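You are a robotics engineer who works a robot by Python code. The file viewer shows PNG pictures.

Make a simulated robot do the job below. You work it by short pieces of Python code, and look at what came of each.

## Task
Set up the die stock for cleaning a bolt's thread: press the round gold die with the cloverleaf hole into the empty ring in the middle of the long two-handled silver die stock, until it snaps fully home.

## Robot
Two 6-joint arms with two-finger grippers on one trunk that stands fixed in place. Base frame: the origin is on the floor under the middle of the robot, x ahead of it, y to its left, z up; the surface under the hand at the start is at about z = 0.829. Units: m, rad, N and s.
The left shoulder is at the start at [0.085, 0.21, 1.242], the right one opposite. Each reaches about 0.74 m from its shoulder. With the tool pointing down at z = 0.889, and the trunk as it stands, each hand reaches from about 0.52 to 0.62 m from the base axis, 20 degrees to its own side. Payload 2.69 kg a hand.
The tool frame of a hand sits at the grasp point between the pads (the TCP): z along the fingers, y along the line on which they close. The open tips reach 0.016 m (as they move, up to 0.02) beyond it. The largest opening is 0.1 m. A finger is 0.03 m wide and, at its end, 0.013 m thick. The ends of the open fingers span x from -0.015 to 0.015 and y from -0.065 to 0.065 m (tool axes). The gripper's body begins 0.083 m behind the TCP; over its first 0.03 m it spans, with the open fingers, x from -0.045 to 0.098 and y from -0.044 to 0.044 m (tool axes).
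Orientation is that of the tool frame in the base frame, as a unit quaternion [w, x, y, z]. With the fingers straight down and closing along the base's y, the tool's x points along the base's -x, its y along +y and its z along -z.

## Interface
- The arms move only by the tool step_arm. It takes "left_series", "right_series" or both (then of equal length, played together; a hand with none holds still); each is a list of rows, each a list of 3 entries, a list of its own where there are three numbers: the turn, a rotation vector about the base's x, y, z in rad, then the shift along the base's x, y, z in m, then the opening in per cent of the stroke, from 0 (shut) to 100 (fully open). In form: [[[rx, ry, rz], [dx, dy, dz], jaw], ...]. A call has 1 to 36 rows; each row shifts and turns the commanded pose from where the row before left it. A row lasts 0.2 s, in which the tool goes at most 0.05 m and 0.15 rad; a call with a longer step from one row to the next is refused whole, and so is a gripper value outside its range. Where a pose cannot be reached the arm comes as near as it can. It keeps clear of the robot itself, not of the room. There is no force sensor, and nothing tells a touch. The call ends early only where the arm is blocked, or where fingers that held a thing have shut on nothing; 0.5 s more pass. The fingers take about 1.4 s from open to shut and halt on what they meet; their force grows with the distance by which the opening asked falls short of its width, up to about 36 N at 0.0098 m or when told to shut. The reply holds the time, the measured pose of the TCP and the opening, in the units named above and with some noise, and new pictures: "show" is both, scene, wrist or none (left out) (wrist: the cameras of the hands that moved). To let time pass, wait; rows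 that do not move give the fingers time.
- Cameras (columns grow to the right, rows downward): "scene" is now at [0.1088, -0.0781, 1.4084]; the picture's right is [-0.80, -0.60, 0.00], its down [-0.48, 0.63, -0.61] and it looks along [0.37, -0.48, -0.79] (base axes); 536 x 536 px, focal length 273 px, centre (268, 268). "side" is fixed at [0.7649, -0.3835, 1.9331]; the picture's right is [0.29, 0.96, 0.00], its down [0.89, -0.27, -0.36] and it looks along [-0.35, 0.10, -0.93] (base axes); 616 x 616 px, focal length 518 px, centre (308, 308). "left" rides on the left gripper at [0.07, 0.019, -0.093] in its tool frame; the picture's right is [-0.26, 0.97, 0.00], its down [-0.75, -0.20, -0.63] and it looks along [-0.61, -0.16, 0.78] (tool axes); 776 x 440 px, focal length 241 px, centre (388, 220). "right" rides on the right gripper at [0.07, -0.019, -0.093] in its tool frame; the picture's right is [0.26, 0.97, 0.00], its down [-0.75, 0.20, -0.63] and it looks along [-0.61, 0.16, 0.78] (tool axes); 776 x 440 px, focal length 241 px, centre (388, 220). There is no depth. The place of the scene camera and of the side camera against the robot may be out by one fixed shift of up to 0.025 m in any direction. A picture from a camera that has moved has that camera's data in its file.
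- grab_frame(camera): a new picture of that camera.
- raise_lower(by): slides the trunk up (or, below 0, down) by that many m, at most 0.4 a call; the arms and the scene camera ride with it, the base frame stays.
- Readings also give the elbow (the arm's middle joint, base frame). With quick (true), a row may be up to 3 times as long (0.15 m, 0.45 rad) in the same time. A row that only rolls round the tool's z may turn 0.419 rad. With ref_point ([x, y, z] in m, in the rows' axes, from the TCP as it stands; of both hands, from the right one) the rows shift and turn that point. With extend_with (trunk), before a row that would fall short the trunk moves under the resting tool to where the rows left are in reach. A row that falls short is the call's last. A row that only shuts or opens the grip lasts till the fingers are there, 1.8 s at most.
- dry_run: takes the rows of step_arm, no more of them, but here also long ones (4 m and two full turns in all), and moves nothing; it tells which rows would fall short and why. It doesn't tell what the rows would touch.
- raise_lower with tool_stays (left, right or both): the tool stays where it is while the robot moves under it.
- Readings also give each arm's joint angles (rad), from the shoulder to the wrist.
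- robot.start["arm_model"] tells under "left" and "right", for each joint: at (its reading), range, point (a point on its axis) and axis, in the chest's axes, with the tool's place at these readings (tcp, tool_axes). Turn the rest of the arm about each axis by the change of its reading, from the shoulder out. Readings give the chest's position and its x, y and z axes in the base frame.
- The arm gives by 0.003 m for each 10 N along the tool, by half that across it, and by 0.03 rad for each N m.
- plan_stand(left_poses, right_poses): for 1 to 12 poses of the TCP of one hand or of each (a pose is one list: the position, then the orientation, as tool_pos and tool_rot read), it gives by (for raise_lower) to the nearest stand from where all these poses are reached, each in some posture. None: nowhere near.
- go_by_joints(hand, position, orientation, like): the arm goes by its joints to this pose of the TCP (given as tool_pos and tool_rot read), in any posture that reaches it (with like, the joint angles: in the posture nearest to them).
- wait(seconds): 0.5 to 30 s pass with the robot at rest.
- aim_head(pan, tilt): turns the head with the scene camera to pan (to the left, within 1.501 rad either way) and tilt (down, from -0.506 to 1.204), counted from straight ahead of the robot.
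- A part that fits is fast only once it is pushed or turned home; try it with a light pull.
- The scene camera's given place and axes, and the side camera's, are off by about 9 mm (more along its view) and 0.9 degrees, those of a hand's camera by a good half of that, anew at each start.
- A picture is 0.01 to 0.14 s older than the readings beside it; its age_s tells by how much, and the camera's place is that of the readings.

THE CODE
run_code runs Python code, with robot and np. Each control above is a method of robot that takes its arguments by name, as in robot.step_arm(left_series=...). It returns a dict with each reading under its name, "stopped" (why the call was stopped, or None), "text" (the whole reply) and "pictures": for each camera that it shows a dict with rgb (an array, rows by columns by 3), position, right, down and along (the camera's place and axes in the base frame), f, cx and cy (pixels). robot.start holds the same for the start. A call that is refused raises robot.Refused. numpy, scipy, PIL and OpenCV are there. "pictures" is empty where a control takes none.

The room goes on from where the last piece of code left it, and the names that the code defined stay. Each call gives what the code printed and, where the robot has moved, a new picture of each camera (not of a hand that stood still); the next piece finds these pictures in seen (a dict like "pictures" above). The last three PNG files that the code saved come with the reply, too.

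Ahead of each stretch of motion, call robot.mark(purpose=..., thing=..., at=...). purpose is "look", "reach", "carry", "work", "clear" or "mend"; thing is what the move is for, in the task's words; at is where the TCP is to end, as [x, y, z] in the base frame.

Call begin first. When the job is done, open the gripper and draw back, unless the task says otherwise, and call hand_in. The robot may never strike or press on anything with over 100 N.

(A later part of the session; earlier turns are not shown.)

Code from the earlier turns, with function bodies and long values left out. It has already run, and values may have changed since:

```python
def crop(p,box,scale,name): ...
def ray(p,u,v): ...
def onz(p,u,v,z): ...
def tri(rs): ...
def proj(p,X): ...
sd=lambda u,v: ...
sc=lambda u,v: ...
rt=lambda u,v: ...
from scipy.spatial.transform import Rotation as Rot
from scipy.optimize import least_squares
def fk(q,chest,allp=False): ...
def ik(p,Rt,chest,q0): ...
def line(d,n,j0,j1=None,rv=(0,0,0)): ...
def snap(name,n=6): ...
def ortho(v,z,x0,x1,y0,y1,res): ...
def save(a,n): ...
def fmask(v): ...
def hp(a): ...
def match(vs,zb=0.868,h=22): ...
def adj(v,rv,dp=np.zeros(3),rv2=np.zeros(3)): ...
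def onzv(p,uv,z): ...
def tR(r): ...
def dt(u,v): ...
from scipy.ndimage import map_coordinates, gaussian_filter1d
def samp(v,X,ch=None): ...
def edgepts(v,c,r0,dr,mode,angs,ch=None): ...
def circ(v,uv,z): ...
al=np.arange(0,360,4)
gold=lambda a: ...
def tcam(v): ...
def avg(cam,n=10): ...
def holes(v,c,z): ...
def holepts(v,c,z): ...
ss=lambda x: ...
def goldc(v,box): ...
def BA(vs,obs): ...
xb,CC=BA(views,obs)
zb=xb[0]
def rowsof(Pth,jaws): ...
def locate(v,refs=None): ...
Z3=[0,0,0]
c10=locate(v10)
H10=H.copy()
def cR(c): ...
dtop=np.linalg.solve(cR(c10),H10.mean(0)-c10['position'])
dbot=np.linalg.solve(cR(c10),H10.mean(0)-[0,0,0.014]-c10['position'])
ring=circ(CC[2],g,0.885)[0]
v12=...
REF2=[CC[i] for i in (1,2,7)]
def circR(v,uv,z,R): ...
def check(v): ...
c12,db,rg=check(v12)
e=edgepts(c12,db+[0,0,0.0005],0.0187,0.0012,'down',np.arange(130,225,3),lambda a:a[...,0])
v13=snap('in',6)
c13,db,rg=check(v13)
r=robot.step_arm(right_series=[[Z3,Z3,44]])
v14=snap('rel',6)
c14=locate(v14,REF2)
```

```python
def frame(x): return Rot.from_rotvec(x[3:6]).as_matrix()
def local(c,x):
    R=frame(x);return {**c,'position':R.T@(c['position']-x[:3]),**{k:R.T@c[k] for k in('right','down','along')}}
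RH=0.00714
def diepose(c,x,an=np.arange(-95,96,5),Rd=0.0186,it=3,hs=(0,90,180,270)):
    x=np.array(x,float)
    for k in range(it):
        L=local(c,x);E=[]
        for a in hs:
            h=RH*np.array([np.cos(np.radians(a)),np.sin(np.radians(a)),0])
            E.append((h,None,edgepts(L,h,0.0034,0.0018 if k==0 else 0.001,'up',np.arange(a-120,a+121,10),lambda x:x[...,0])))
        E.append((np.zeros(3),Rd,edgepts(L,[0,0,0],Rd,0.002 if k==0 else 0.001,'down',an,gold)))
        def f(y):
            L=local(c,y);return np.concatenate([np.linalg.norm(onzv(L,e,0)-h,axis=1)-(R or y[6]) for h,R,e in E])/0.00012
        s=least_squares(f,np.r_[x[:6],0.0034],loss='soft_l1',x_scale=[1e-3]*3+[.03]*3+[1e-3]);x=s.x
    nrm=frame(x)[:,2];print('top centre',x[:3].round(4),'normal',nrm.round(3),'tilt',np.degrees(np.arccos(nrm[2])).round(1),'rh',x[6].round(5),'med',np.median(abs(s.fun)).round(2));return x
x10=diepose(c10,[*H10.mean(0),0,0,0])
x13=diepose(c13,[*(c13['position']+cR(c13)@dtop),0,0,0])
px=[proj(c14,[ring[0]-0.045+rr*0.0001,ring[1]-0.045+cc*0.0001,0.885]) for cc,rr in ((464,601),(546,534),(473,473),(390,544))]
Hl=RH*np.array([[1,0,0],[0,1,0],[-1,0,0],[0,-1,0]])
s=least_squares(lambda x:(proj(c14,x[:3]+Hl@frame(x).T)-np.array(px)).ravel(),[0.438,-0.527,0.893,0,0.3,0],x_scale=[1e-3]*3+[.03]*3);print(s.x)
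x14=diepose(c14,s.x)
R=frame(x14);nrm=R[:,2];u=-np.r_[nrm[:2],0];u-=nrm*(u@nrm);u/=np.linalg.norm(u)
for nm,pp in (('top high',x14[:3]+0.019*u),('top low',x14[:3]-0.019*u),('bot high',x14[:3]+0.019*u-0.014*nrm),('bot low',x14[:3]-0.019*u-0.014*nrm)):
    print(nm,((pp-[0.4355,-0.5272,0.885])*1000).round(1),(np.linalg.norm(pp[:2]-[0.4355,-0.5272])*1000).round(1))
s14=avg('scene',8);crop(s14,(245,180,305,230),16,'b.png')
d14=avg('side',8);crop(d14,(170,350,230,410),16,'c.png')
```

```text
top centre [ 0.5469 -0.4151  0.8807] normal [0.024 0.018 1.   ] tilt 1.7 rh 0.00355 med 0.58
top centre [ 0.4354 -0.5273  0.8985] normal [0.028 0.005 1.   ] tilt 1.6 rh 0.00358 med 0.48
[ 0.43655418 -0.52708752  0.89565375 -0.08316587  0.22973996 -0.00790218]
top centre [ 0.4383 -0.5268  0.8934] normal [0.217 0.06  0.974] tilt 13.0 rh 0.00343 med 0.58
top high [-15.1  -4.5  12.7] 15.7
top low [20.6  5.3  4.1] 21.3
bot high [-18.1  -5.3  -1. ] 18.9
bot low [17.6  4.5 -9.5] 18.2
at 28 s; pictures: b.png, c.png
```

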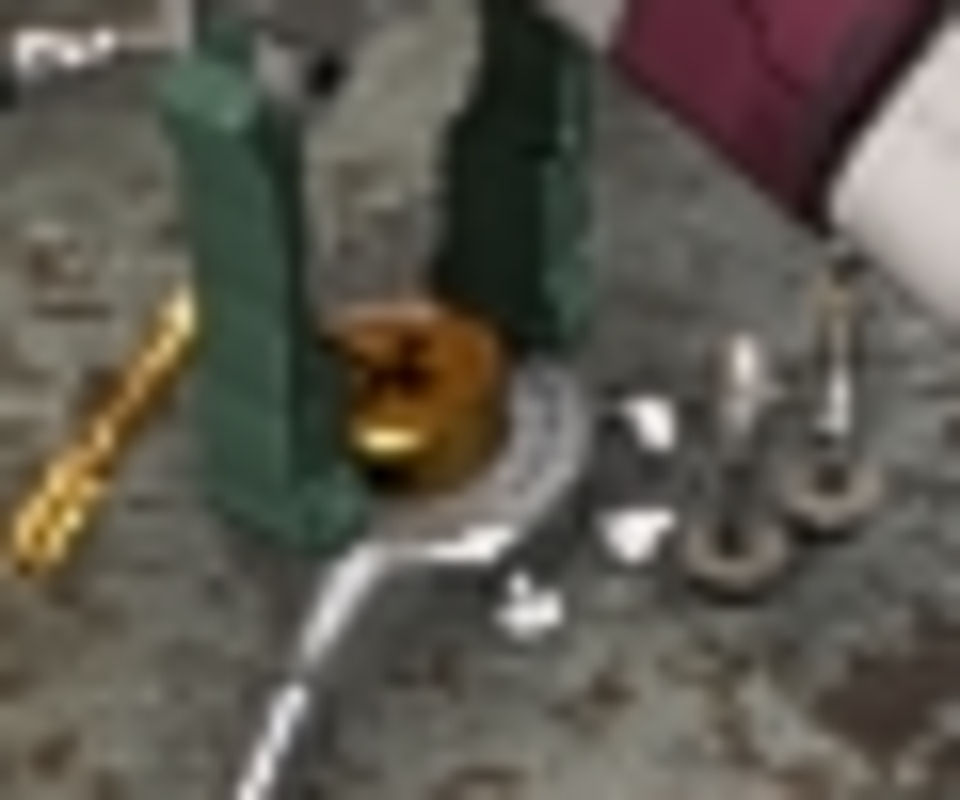

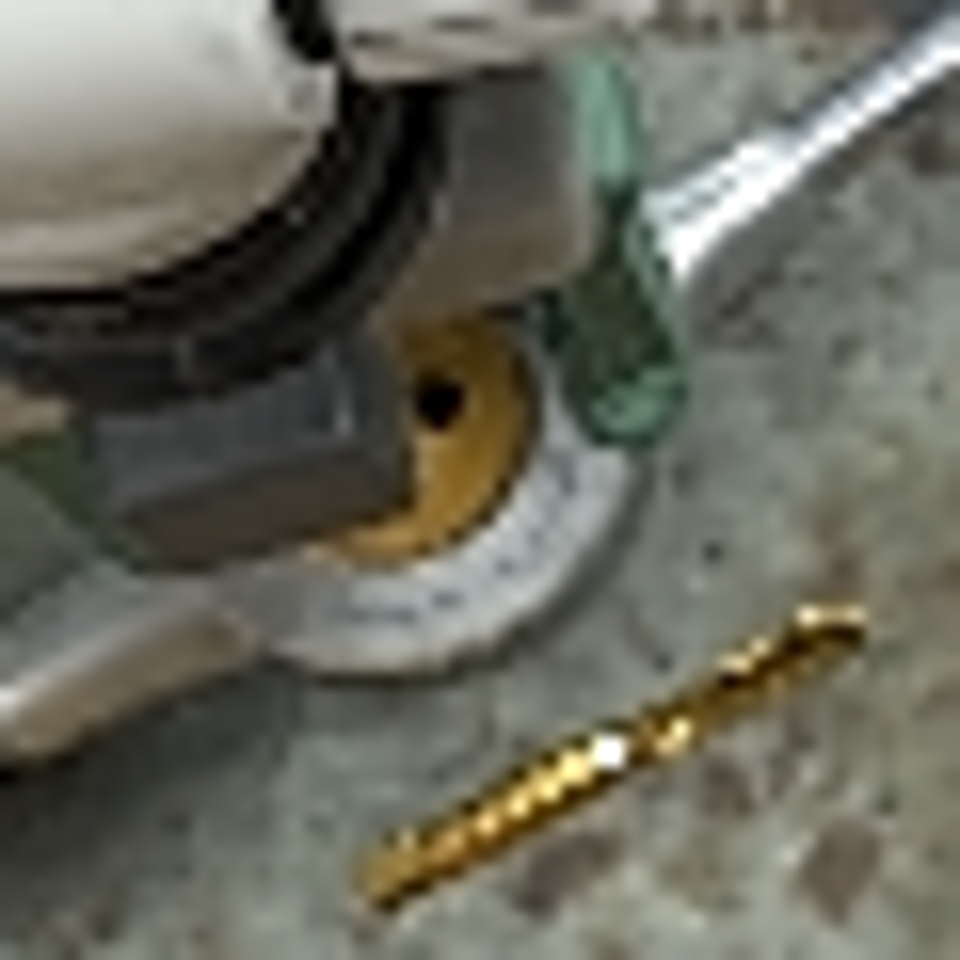

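```python
robot.mark(purpose='work',thing='press the round gold die home in the ring',at=[0.434,-0.527,0.894])
rows=line([0,0,0.018],3,44)+[[Z3,[-0.003,-0.001,0.003],36],[Z3,Z3,0]]
r=robot.step_arm(right_series=rows);print(r['clock'],r['right_tool_pos'],r['right_tool_rot'],r['right_opening'],r['stopped'])
v15=snap('shut',3);v15['r']=r
if r['right_opening']<0.004 and not r['stopped']:
    r=robot.step_arm(right_series=line([0,0,-0.017],7,0));print(r['clock'],r['right_tool_pos'],r['right_tool_rot'],r['right_opening'],r['chest axes'],r['stopped'])
    v16=snap('press1',4);v16['r']=r;c16=locate(v16,REF2)
    save(ortho(c16,0.885,ring[0]-0.045,ring[0]+0.045,ring[1]-0.045,ring[1]+0.045,0.0001),'b.png')
c15=locate(v15,REF2)
save(ortho(c15,0.885,ring[0]-0.045,ring[0]+0.045,ring[1]-0.045,ring[1]+0.045,0.0001),'a.png')
```

```text
30.5 [0.4346, -0.527, 0.9172] [0.0, 0.0, 1.0, 0.001] 0.0 None
32.1 [0.4348, -0.5278, 0.9074] [0.0, 0.001, 1.0, -0.003] 0.0 [[1.0, -0.0001, 0.001], [0.0001, 1.0, -0.0012], [-0.001, 0.0012, 1.0]] None
press1 396 corr [ 0.001  -0.0002 -0.0005 -0.0009  0.0023  0.0001] cam [ 0.3638 -0.545   0.9994] h 0.1326
shut 375 corr [ 0.0008 -0.001  -0.0004 -0.0001 -0.0004 -0.0005] cam [ 0.3641 -0.5456  1.0108] h 0.144
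at 32 s; pictures: scene, right, side, b.png, a.png
```

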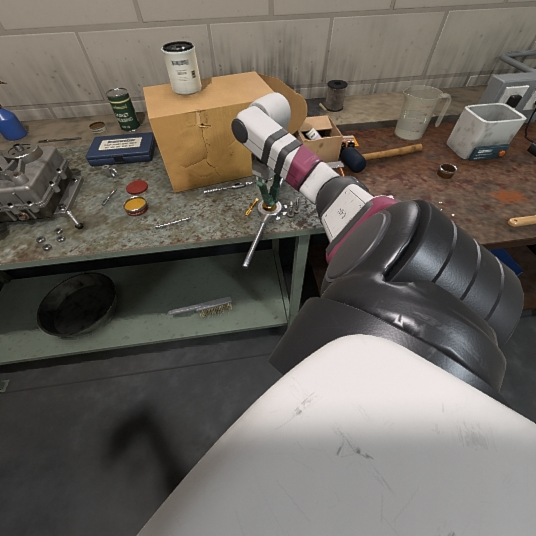

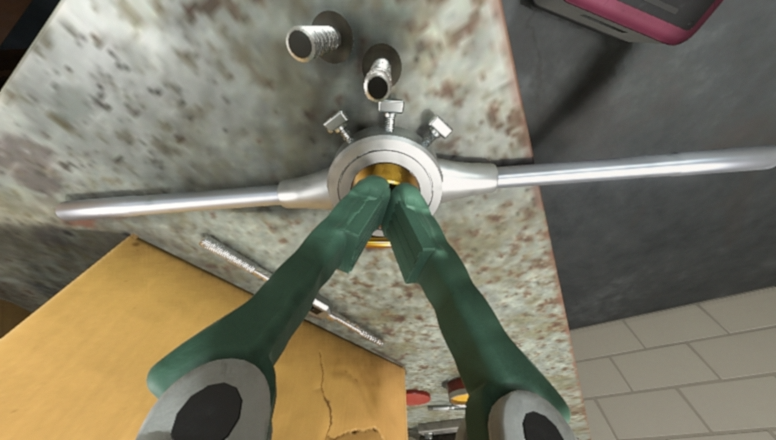

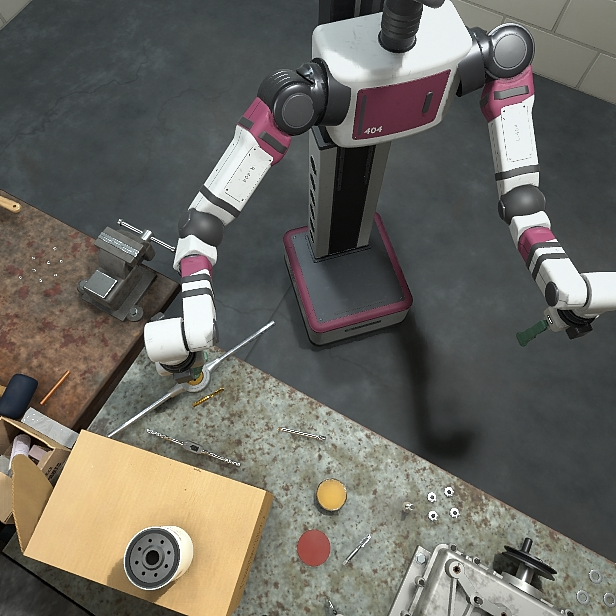

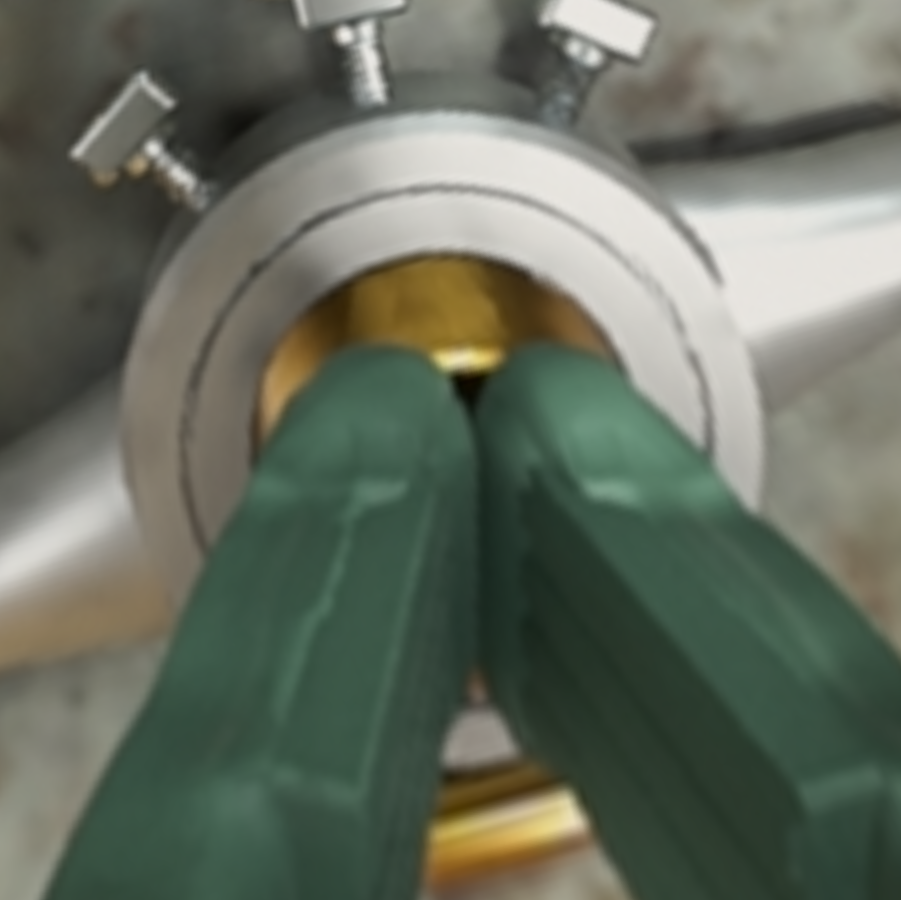

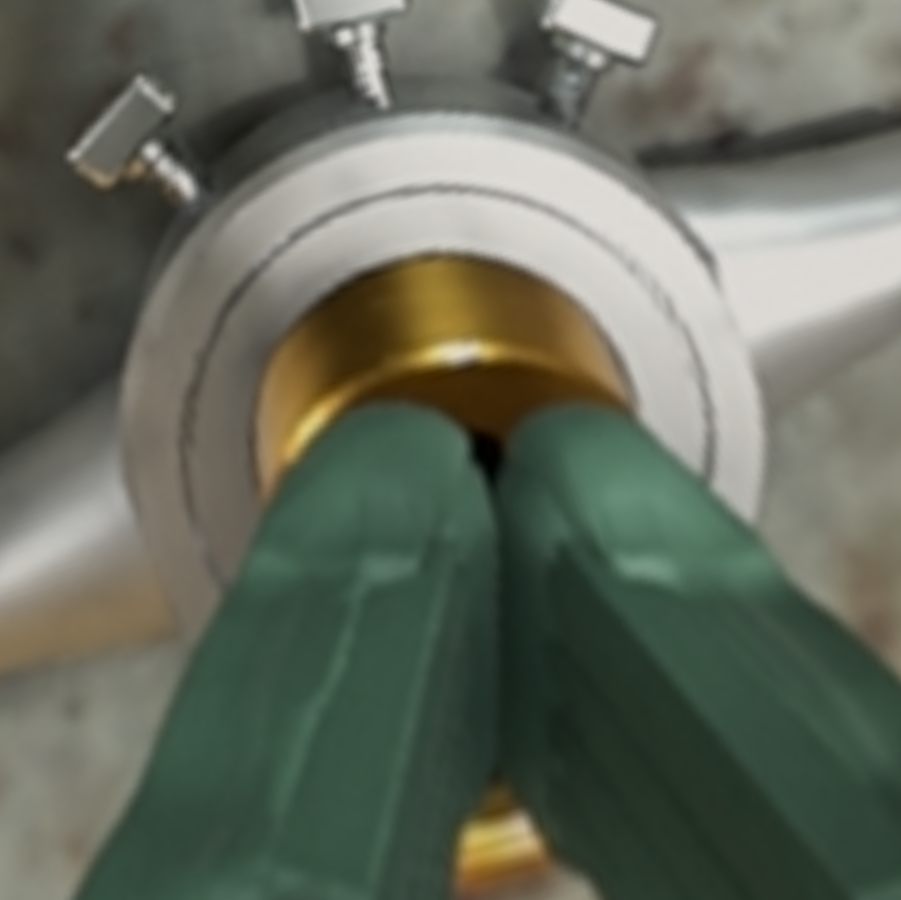

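```python
r=robot.step_arm(right_series=[[Z3,[0.00022,0.00006,-0.0011],0]]*6);print(r['clock'],r['right_tool_pos'],r['right_tool_rot'],r['right_opening'],r['chest axes'],r['stopped'])
v17=snap('press2',4);v17['r']=r;c17=locate(v17,REF2)
save(ortho(c17,0.885,ring[0]-0.045,ring[0]+0.045,ring[1]-0.045,ring[1]+0.045,0.0001),'a.png')
```

```text
33.7 [0.4348, -0.5259, 0.8938] [-0.001, -0.001, 1.0, 0.001] 0.0 [[1.0, 0.0, -0.0002], [0.0, 1.0, 0.0002], [0.0002, -0.0002, 1.0]] None
press2 386 corr [ 0.001  -0.0013 -0.0003 -0.0004  0.     -0.0002] cam [ 0.3655 -0.5454  0.9871] h 0.1203
at 34 s; pictures: scene, right, side, a.png
```

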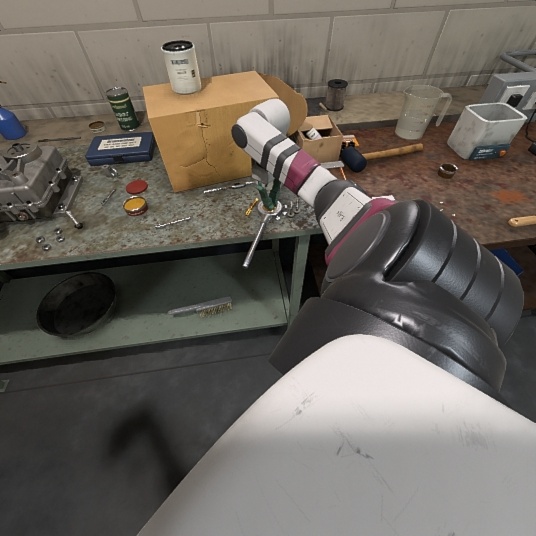

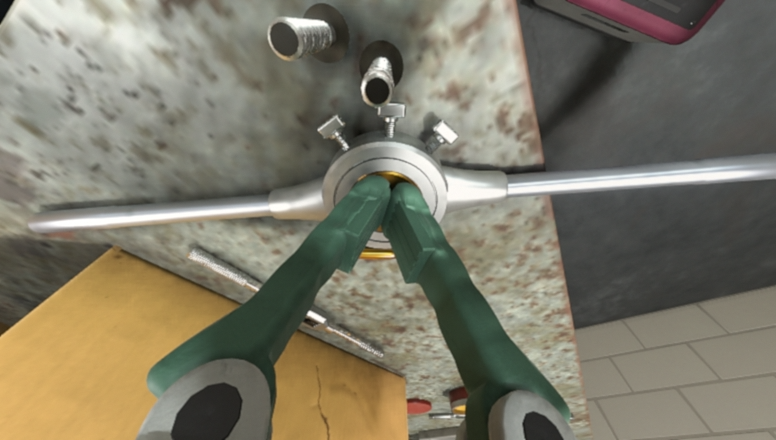

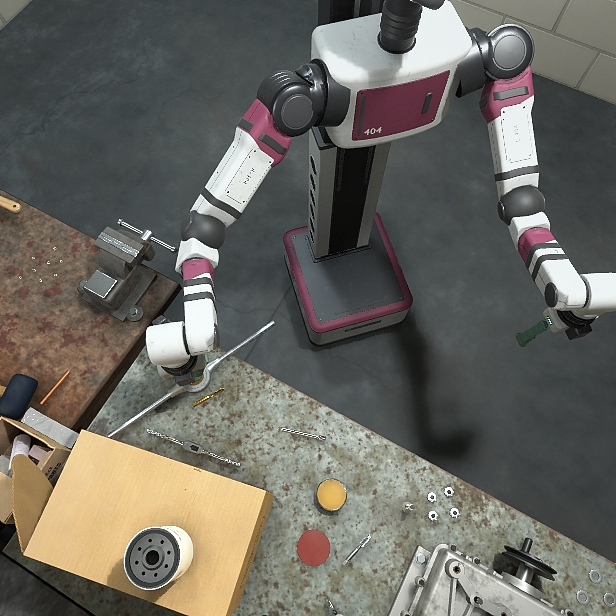

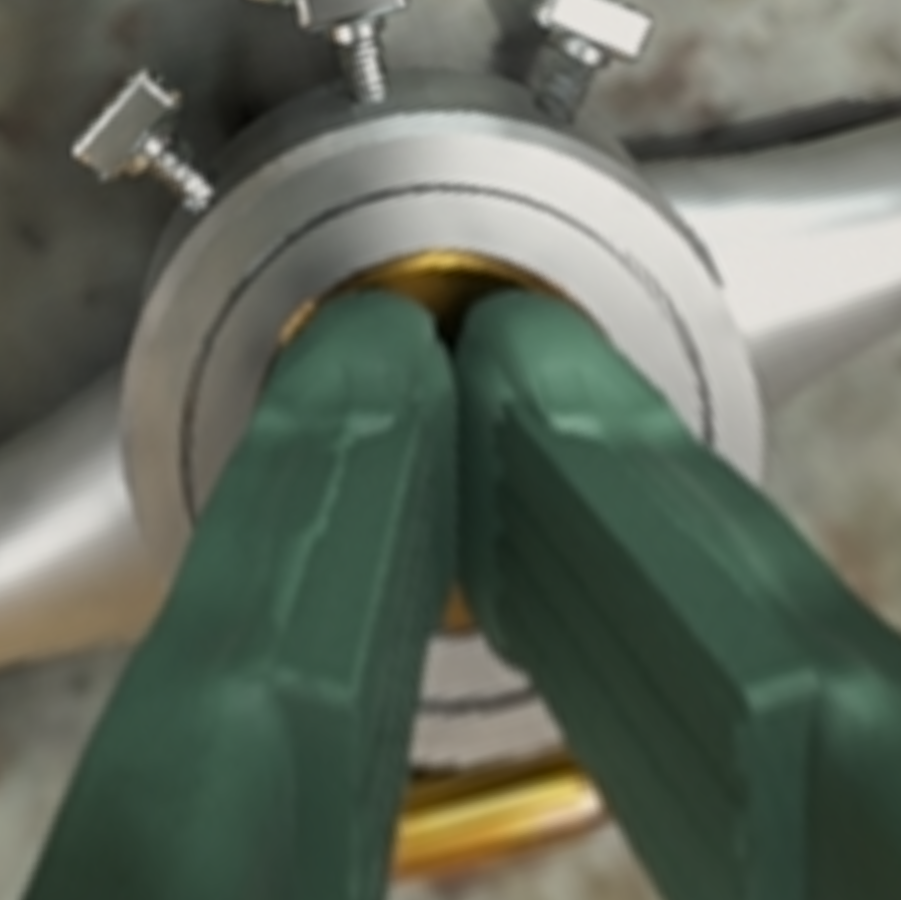

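```python
r=robot.step_arm(right_series=[[Z3,[0.0015,0.0005,-0.0002],0]]+line([0,0,-0.0125],7,0));print(r['clock'],r['right_tool_pos'],r['right_tool_rot'],r['right_opening'],r['chest axes'],r['stopped'])
v18=snap('press3',4);v18['r']=r;c18=locate(v18,REF2)
save(ortho(c18,0.885,ring[0]-0.045,ring[0]+0.045,ring[1]-0.045,ring[1]+0.045,0.0001),'a.png')
```

```text
35.3 [0.4369, -0.5258, 0.8929] [0.004, 0.0, 1.0, -0.004] 0.0 [[1.0, -0.0004, 0.002], [0.0004, 1.0, -0.0022], [-0.002, 0.0022, 1.0]] None
press3 389 corr [-0.0001 -0.0002 -0.0005  0.0002  0.0005 -0.0004] cam [ 0.3651 -0.5438  0.986 ] h 0.1192
at 35 s; pictures: scene, side, a.png
```

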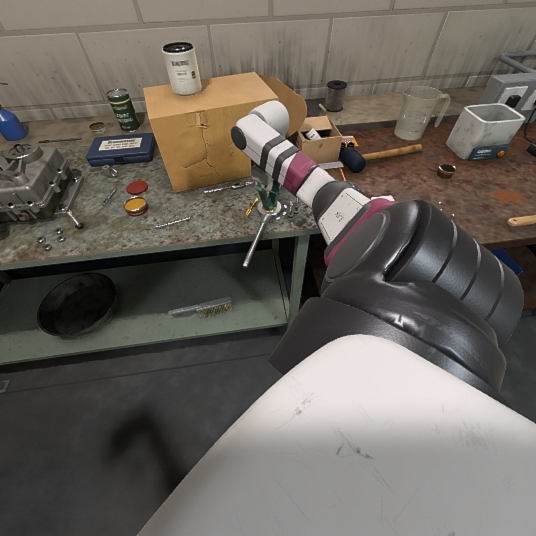

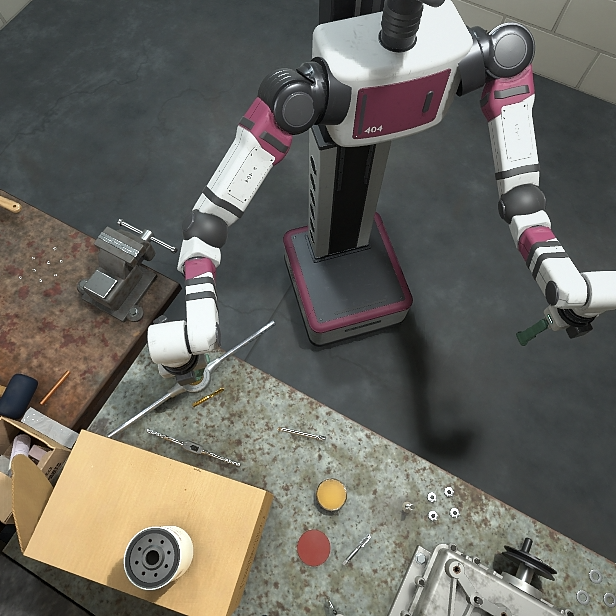

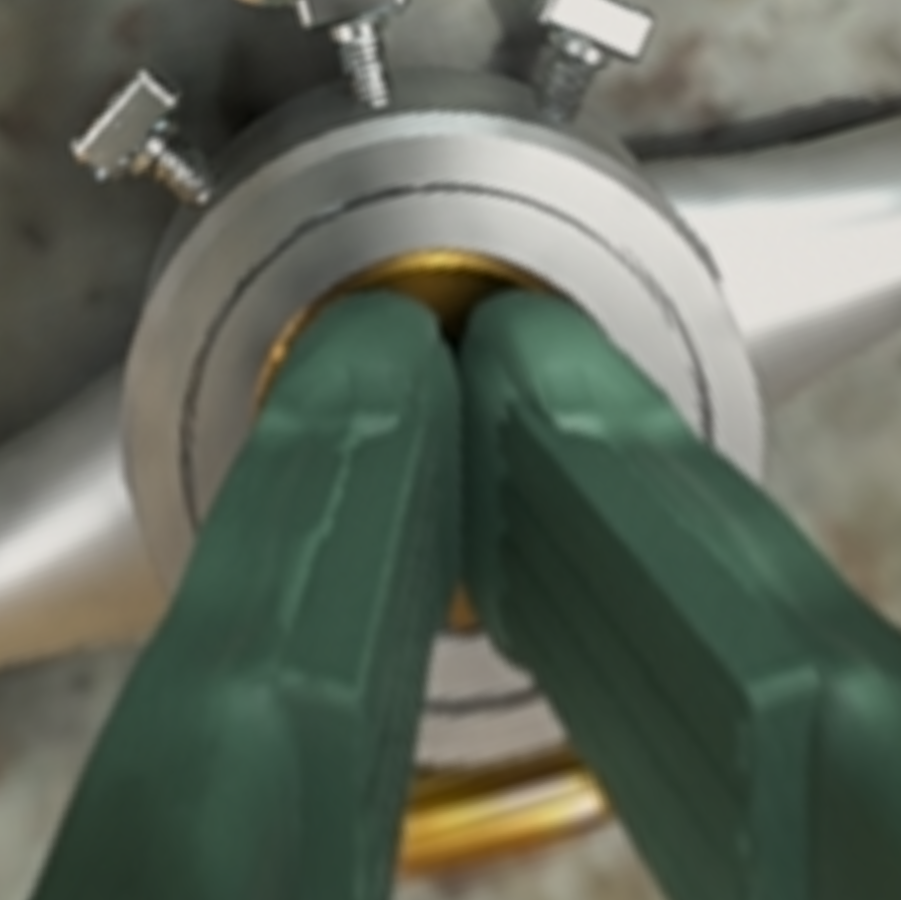

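```python
out=[]
for i in (0,1,2,7):
    o=ortho(CC[i],0.871,0.4355-0.026,0.4355+0.026,-0.5272-0.026,-0.5272+0.026,0.0001)[:520,:520].copy()
    for a in np.arange(0,360,3):
        for R_ in (195,117): o[int(round(260+R_*np.cos(np.radians(a)))),int(round(260+R_*np.sin(np.radians(a))))]=[255,0,0]
    out.append(o)
save(np.vstack([np.hstack(out[:2]),np.hstack(out[2:])]),'a.png')
cen=np.array([0.4355,-0.5272])
def joint(E,z0,R0_):
    f=lambda x:np.concatenate([np.linalg.norm(onzv(CC[i],e,x[0])[:,:2]-cen,axis=1)-x[1] for i,e in E])/0.00015
    s=least_squares(f,[z0,R0_],loss='soft_l1',x_scale=1e-3);return s.x.round(4),np.median(abs(s.fun)).round(2)
E=[(i,edgepts(CC[i],[*cen,0.871],0.0195,0.0015,'any',an)) for i,an in ((1,np.arange(-60,60,3)),(2,np.arange(-60,70,3)),(7,np.arange(-60,60,3)))]
print('floor',joint(E,0.871,0.0195))
for i,e in E:
    print(i,[(z,np.median(np.linalg.norm(onzv(CC[i],e,z)[:,:2]-cen,axis=1)).round(4)) for z in (0.869,0.870,0.871,0.872)])
E=[(i,edgepts(CC[i],[*cen,0.871],0.0117,0.0015,'up',an)) for i,an in ((1,np.arange(110,260,3)),(2,np.arange(110,260,3)),(7,np.arange(50,210,3)))]
print('hole near edge',joint(E,0.871,0.0117))
E=[(i,edgepts(CC[i],[*cen,0.885],0.0195,0.0012,'up',an)) for i,an in ((1,al),(2,al),(7,al))]
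print('bore',joint(E,0.885,0.0195))
print(tR(v17['r'])[:,2],tR(v18['r'])[:,2],[ (c['position']+cR(c)@dbot).round(4) for c in (c14,c16,c17,c18)])
```

```text
floor (array([0.8701, 0.0193]), np.float64(0.81))
1 [(0.869, np.float64(0.0196)), (0.87, np.float64(0.0193)), (0.871, np.float64(0.0189)), (0.872, np.float64(0.0186))]
2 [(0.869, np.float64(0.0198)), (0.87, np.float64(0.0193)), (0.871, np.float64(0.019)), (0.872, np.float64(0.0185))]
7 [(0.869, np.float64(0.0196)), (0.87, np.float64(0.0193)), (0.871, np.float64(0.019)), (0.872, np.float64(0.0187))]
hole near edge (array([0.8705, 0.0118]), np.float64(0.48))
bore (array([0.8839, 0.0198]), np.float64(0.67))
[-0.00200199  0.00199799 -0.999996  ] [ 0.00799974 -0.00799974 -0.999936  ] [array([ 0.4353, -0.5264,  0.8847]), array([ 0.4326, -0.5282,  0.8936]), array([ 0.4341, -0.5281,  0.8812]), array([ 0.4346, -0.5276,  0.8806])]
at 35 s; pictures: a.png
```

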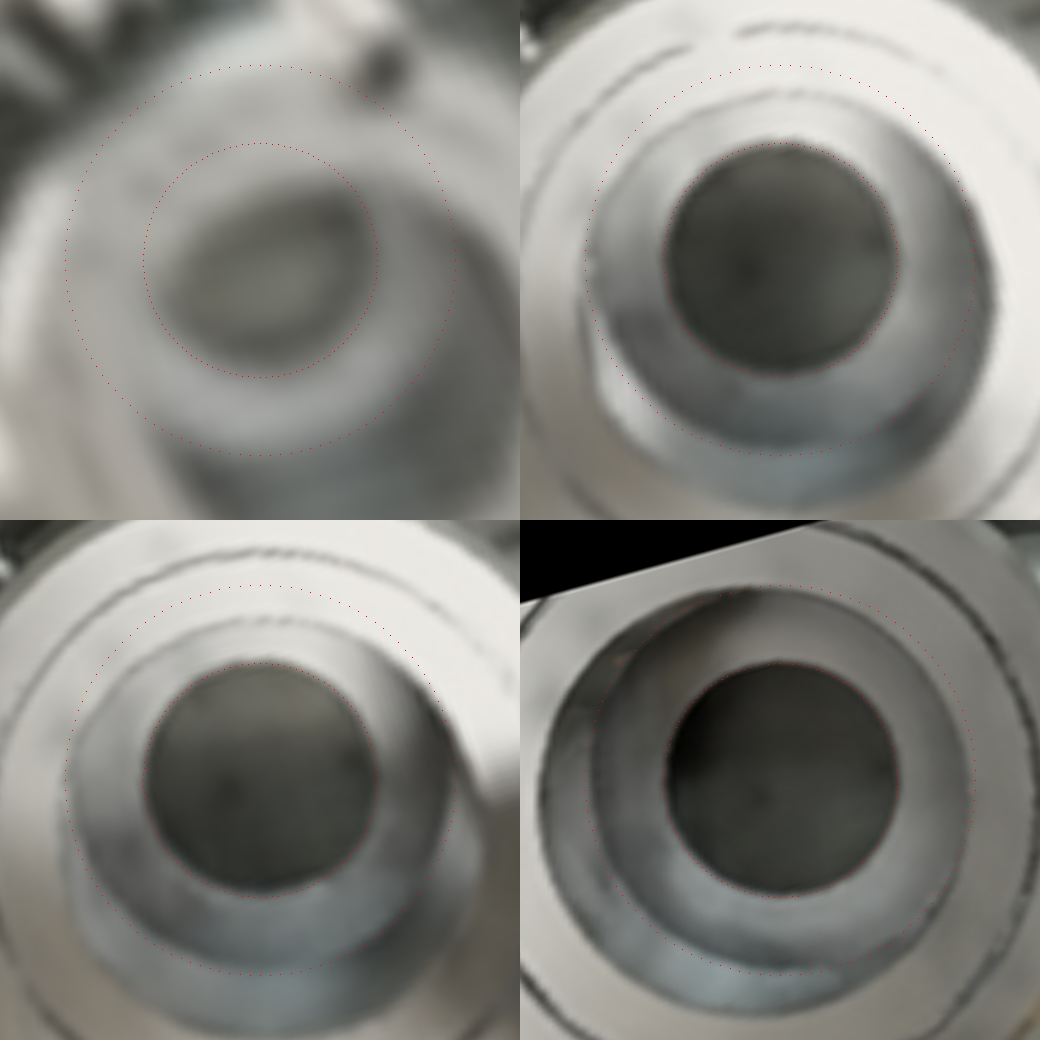

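```python
r=robot.step_arm(right_series=line([0,0,-0.0038],3,0));print(r['clock'],r['right_tool_pos'],r['right_tool_rot'],r['right_opening'],r['chest axes'],r['stopped'])
v19=snap('press4',4);v19['r']=r;c19=locate(v19,REF2)
out=[]
for c in (c17,c18,c19):
    g=edgepts(c,[*cen,0.885],0.0261,0.002,'dark',np.arange(100,270,3));cc=circR(c,g,0.885,0.0261)
    xs=np.arange(-0.03,0.03,0.00002)
    pr=lambda y,ch:samp(c,np.c_[cc[0]+xs,0*xs+cc[1]+y,0*xs+0.885],ch)
    a=pr(0.0,gold);m=(xs>-0.021)&(xs<-0.016);near=xs[m][gaussian_filter1d(a,10,order=1)[m].argmin()]
    a=pr(0.0008,gold);m=(xs>0.016)&(xs<0.021);far=xs[m][gaussian_filter1d(a,10,order=1)[m].argmin()]
    print(cc.round(4),'near',round(near*1000,2),'far',round(far*1000,2),'tip',(c['position']+cR(c)@dbot).round(4))
    out.append(ortho(c,0.885,cc[0]-0.03,cc[0]+0.03,cc[1]-0.024,cc[1]+0.024,0.0001)[:600,:480])
save(np.hstack(out),'a.png')
```

```text
36.2 [0.4369, -0.5258, 0.8928] [0.005, 0.0, 1.0, -0.005] 0.0 [[1.0, 0.0, 0.0032], [0.0, 1.0, -0.0036], [-0.0032, 0.0036, 1.0]] None
press4 384 corr [-0.0002 -0.0002 -0.0006  0.0001  0.0004 -0.0004] cam [ 0.3649 -0.5436  0.9858] h 0.1191
[ 0.4354 -0.5274] near -17.98 far 18.04 tip [ 0.4341 -0.5281  0.8812]
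[ 0.4354 -0.5274] near -18.12 far 17.94 tip [ 0.4346 -0.5276  0.8806]
[ 0.4354 -0.5274] near -18.06 far 17.9 tip [ 0.4346 -0.5276  0.8805]
at 36 s; pictures: scene, side, a.png
```

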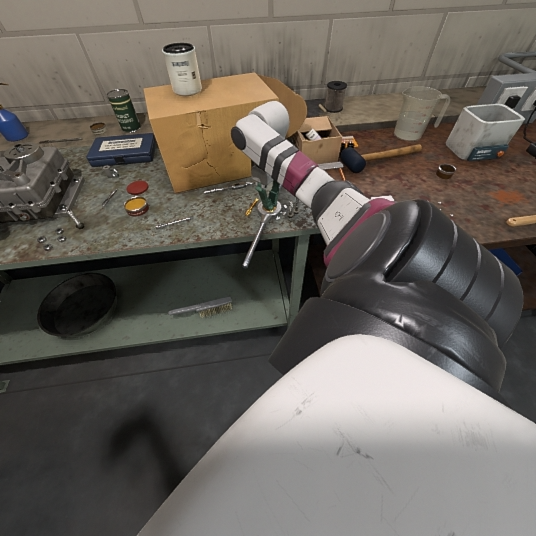

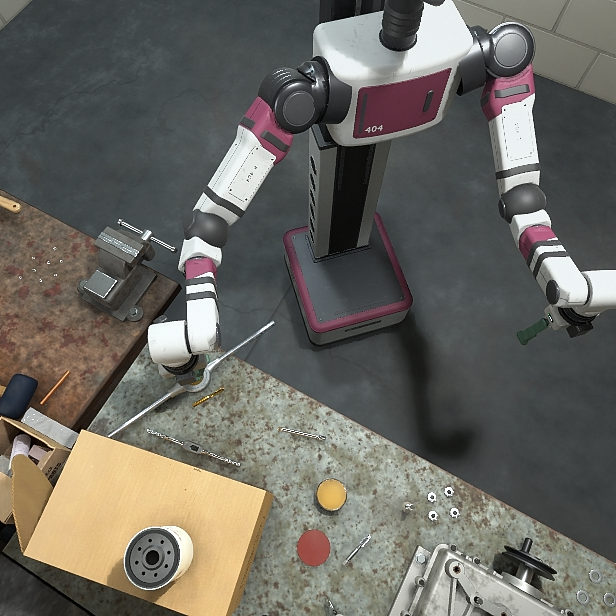

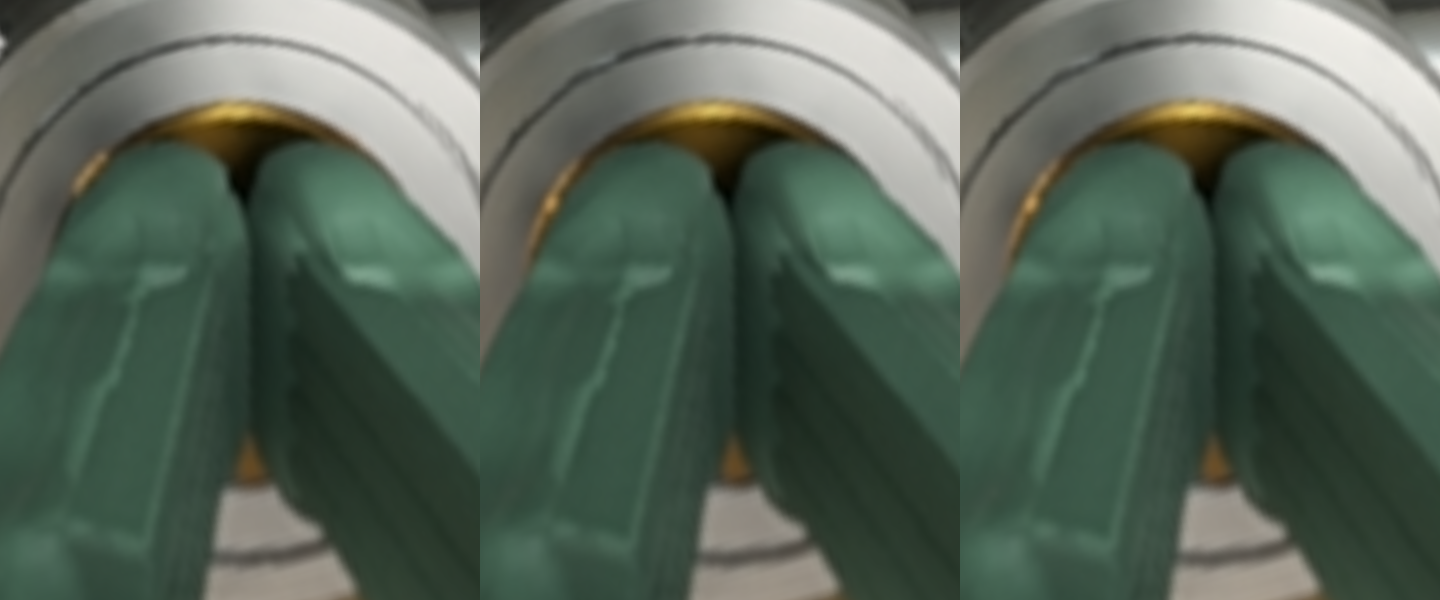

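```python
n=12;t=np.linspace(0,1,n+1);z=0.085*ss(t)
rows=rowsof(np.c_[0*t,0*t,z],[0,0,0,0,0,14,28,42,56,70,80,80])
d=robot.dry_run(right_series=rows)['text'];print(d)
if 'every row' in d:
    robot.mark(purpose='clear',thing='die stock with the die in it',at=[0.437,-0.526,0.962])
    r=robot.step_arm(right_series=rows);print(r['clock'],r['right_tool_pos'],r['right_opening'],r['stopped'])
    v20=snap('done',6);v20['r']=r;c20=locate(v20,REF2)
    g=edgepts(c20,[*cen,0.885],0.0261,0.002,'dark',al);print('groove',circ(c20,g,0.885))
    x20=diepose(c20,[*cen,0.8845,0,0,0],an=np.arange(-120,121,5))
    for z_ in (0.884,0.8845,0.885):
        H=holepts(c20,cen,z_);print(z_,H.mean(0).round(4),np.linalg.norm(H[1]-H[3]).round(5))
    save(np.hstack([ortho(c,0.885,cen[0]-0.04,cen[0]+0.04,cen[1]-0.036,cen[1]+0.036,0.0001)[:800,:720] for c in (CC[2],c20)]),'a.png')
    crop(avg('scene',6),(230,170,310,250),12,'b.png')
```

```text
every row is in reach
38.9 [0.437, -0.5254, 0.9625] 0.0801 None
done 546 corr [ 0.0011 -0.0006 -0.0009 -0.0007  0.0003  0.0003] cam [ 0.3663 -0.5436  1.0553] h 0.1885
groove (array([ 0.43561511, -0.52733012,  0.02605033]), np.float64(0.06986170474874293))
top centre [ 0.4343 -0.5277  0.8875] normal [ 0.066 -0.002  0.998] tilt 3.8 rh 0.00332 med 0.59
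0.884 [ 0.4357 -0.5273  0.884 ] 0.0141
0.8845 [ 0.4355 -0.5274  0.8845] 0.01404
0.885 [ 0.4353 -0.5274  0.885 ] 0.01399
at 39 s; pictures: scene, right, left, side, a.png, b.png
```

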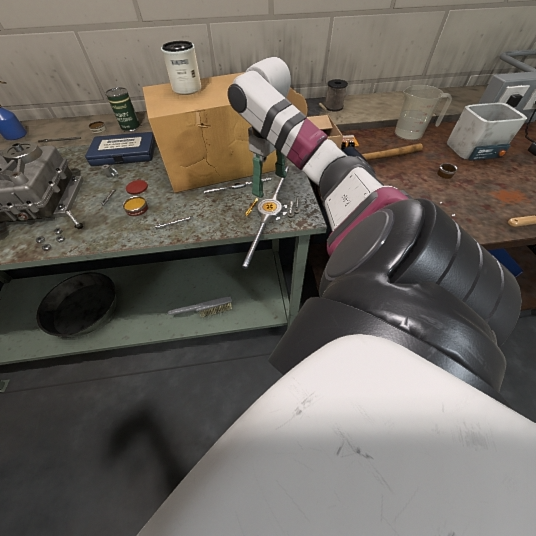

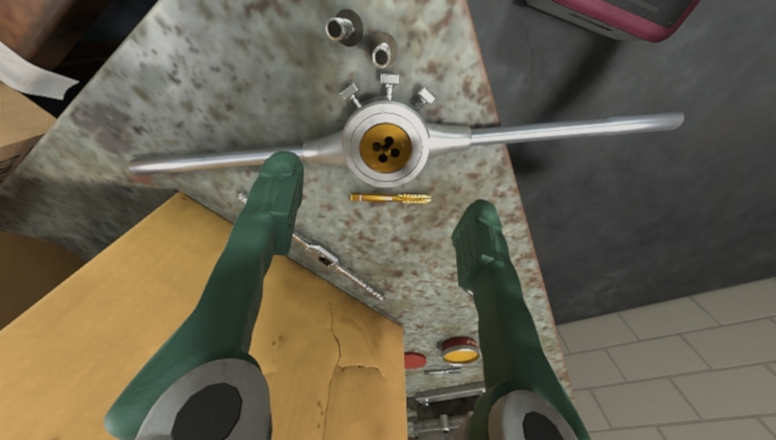

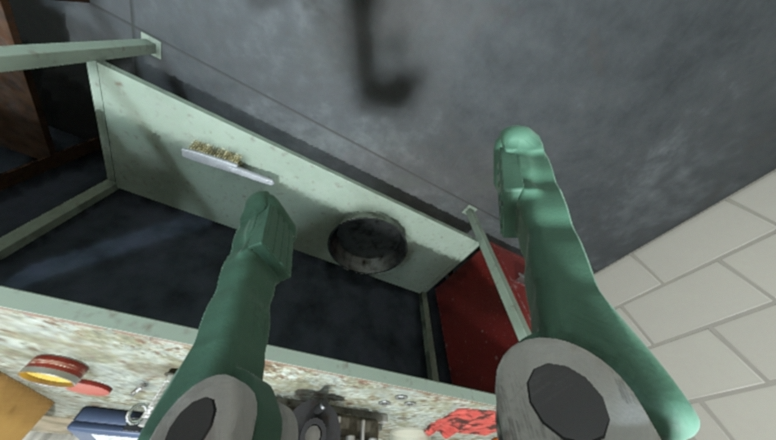

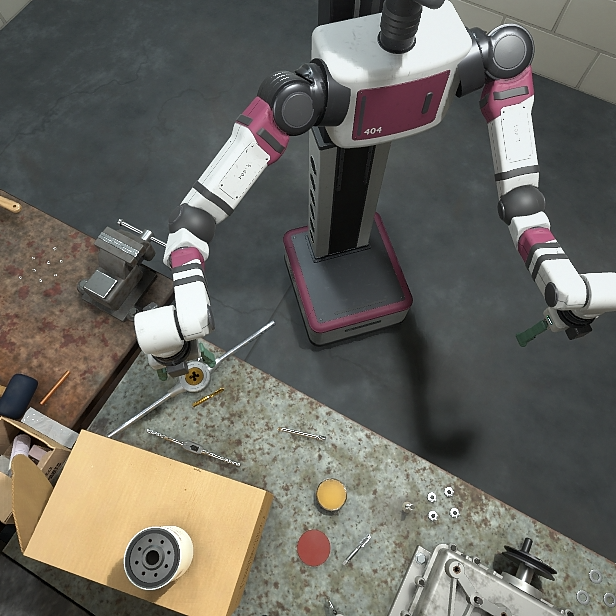

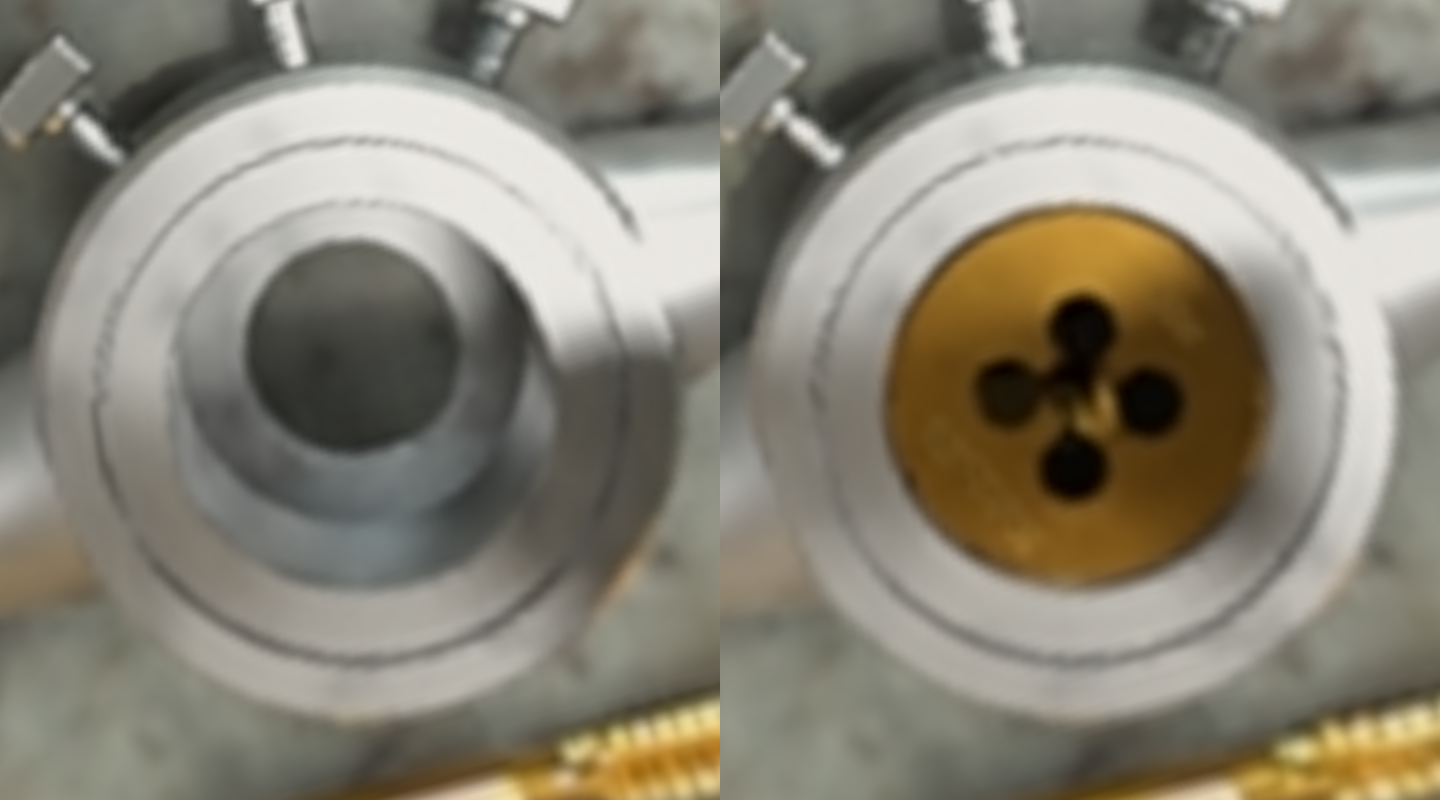

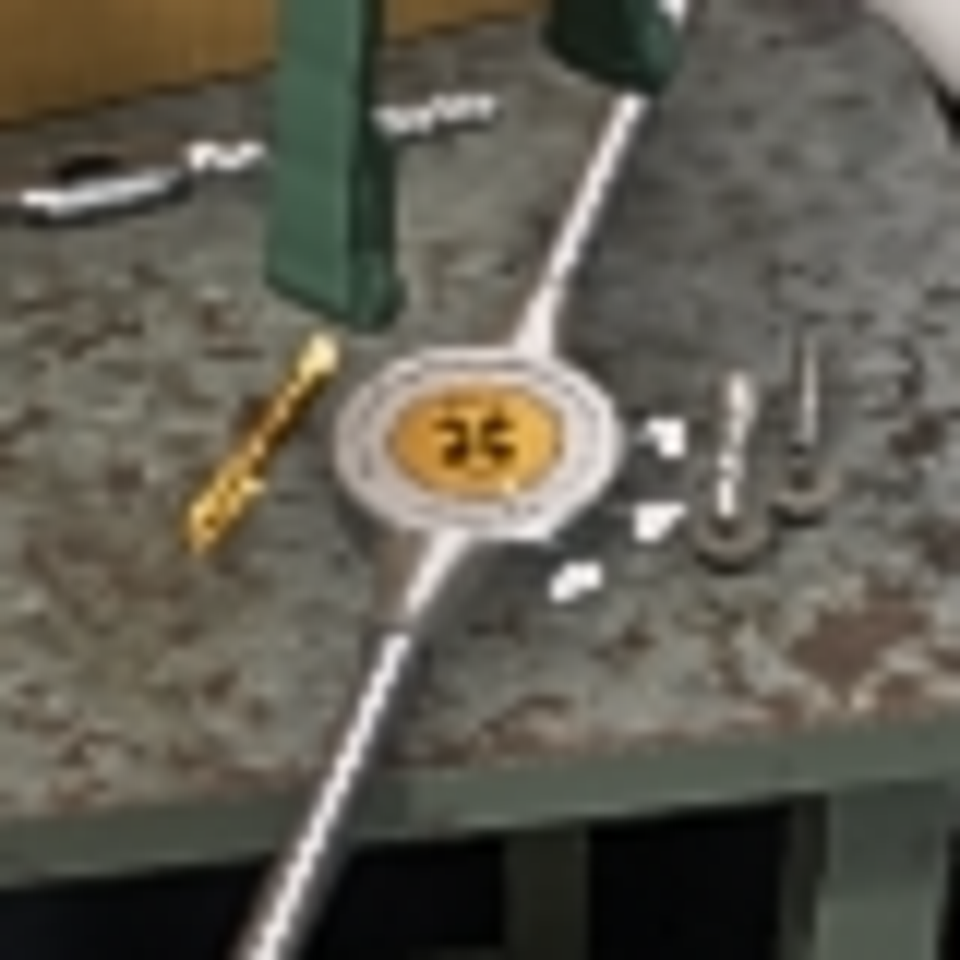

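Request:
hand_in()

```text
Handed in.
```

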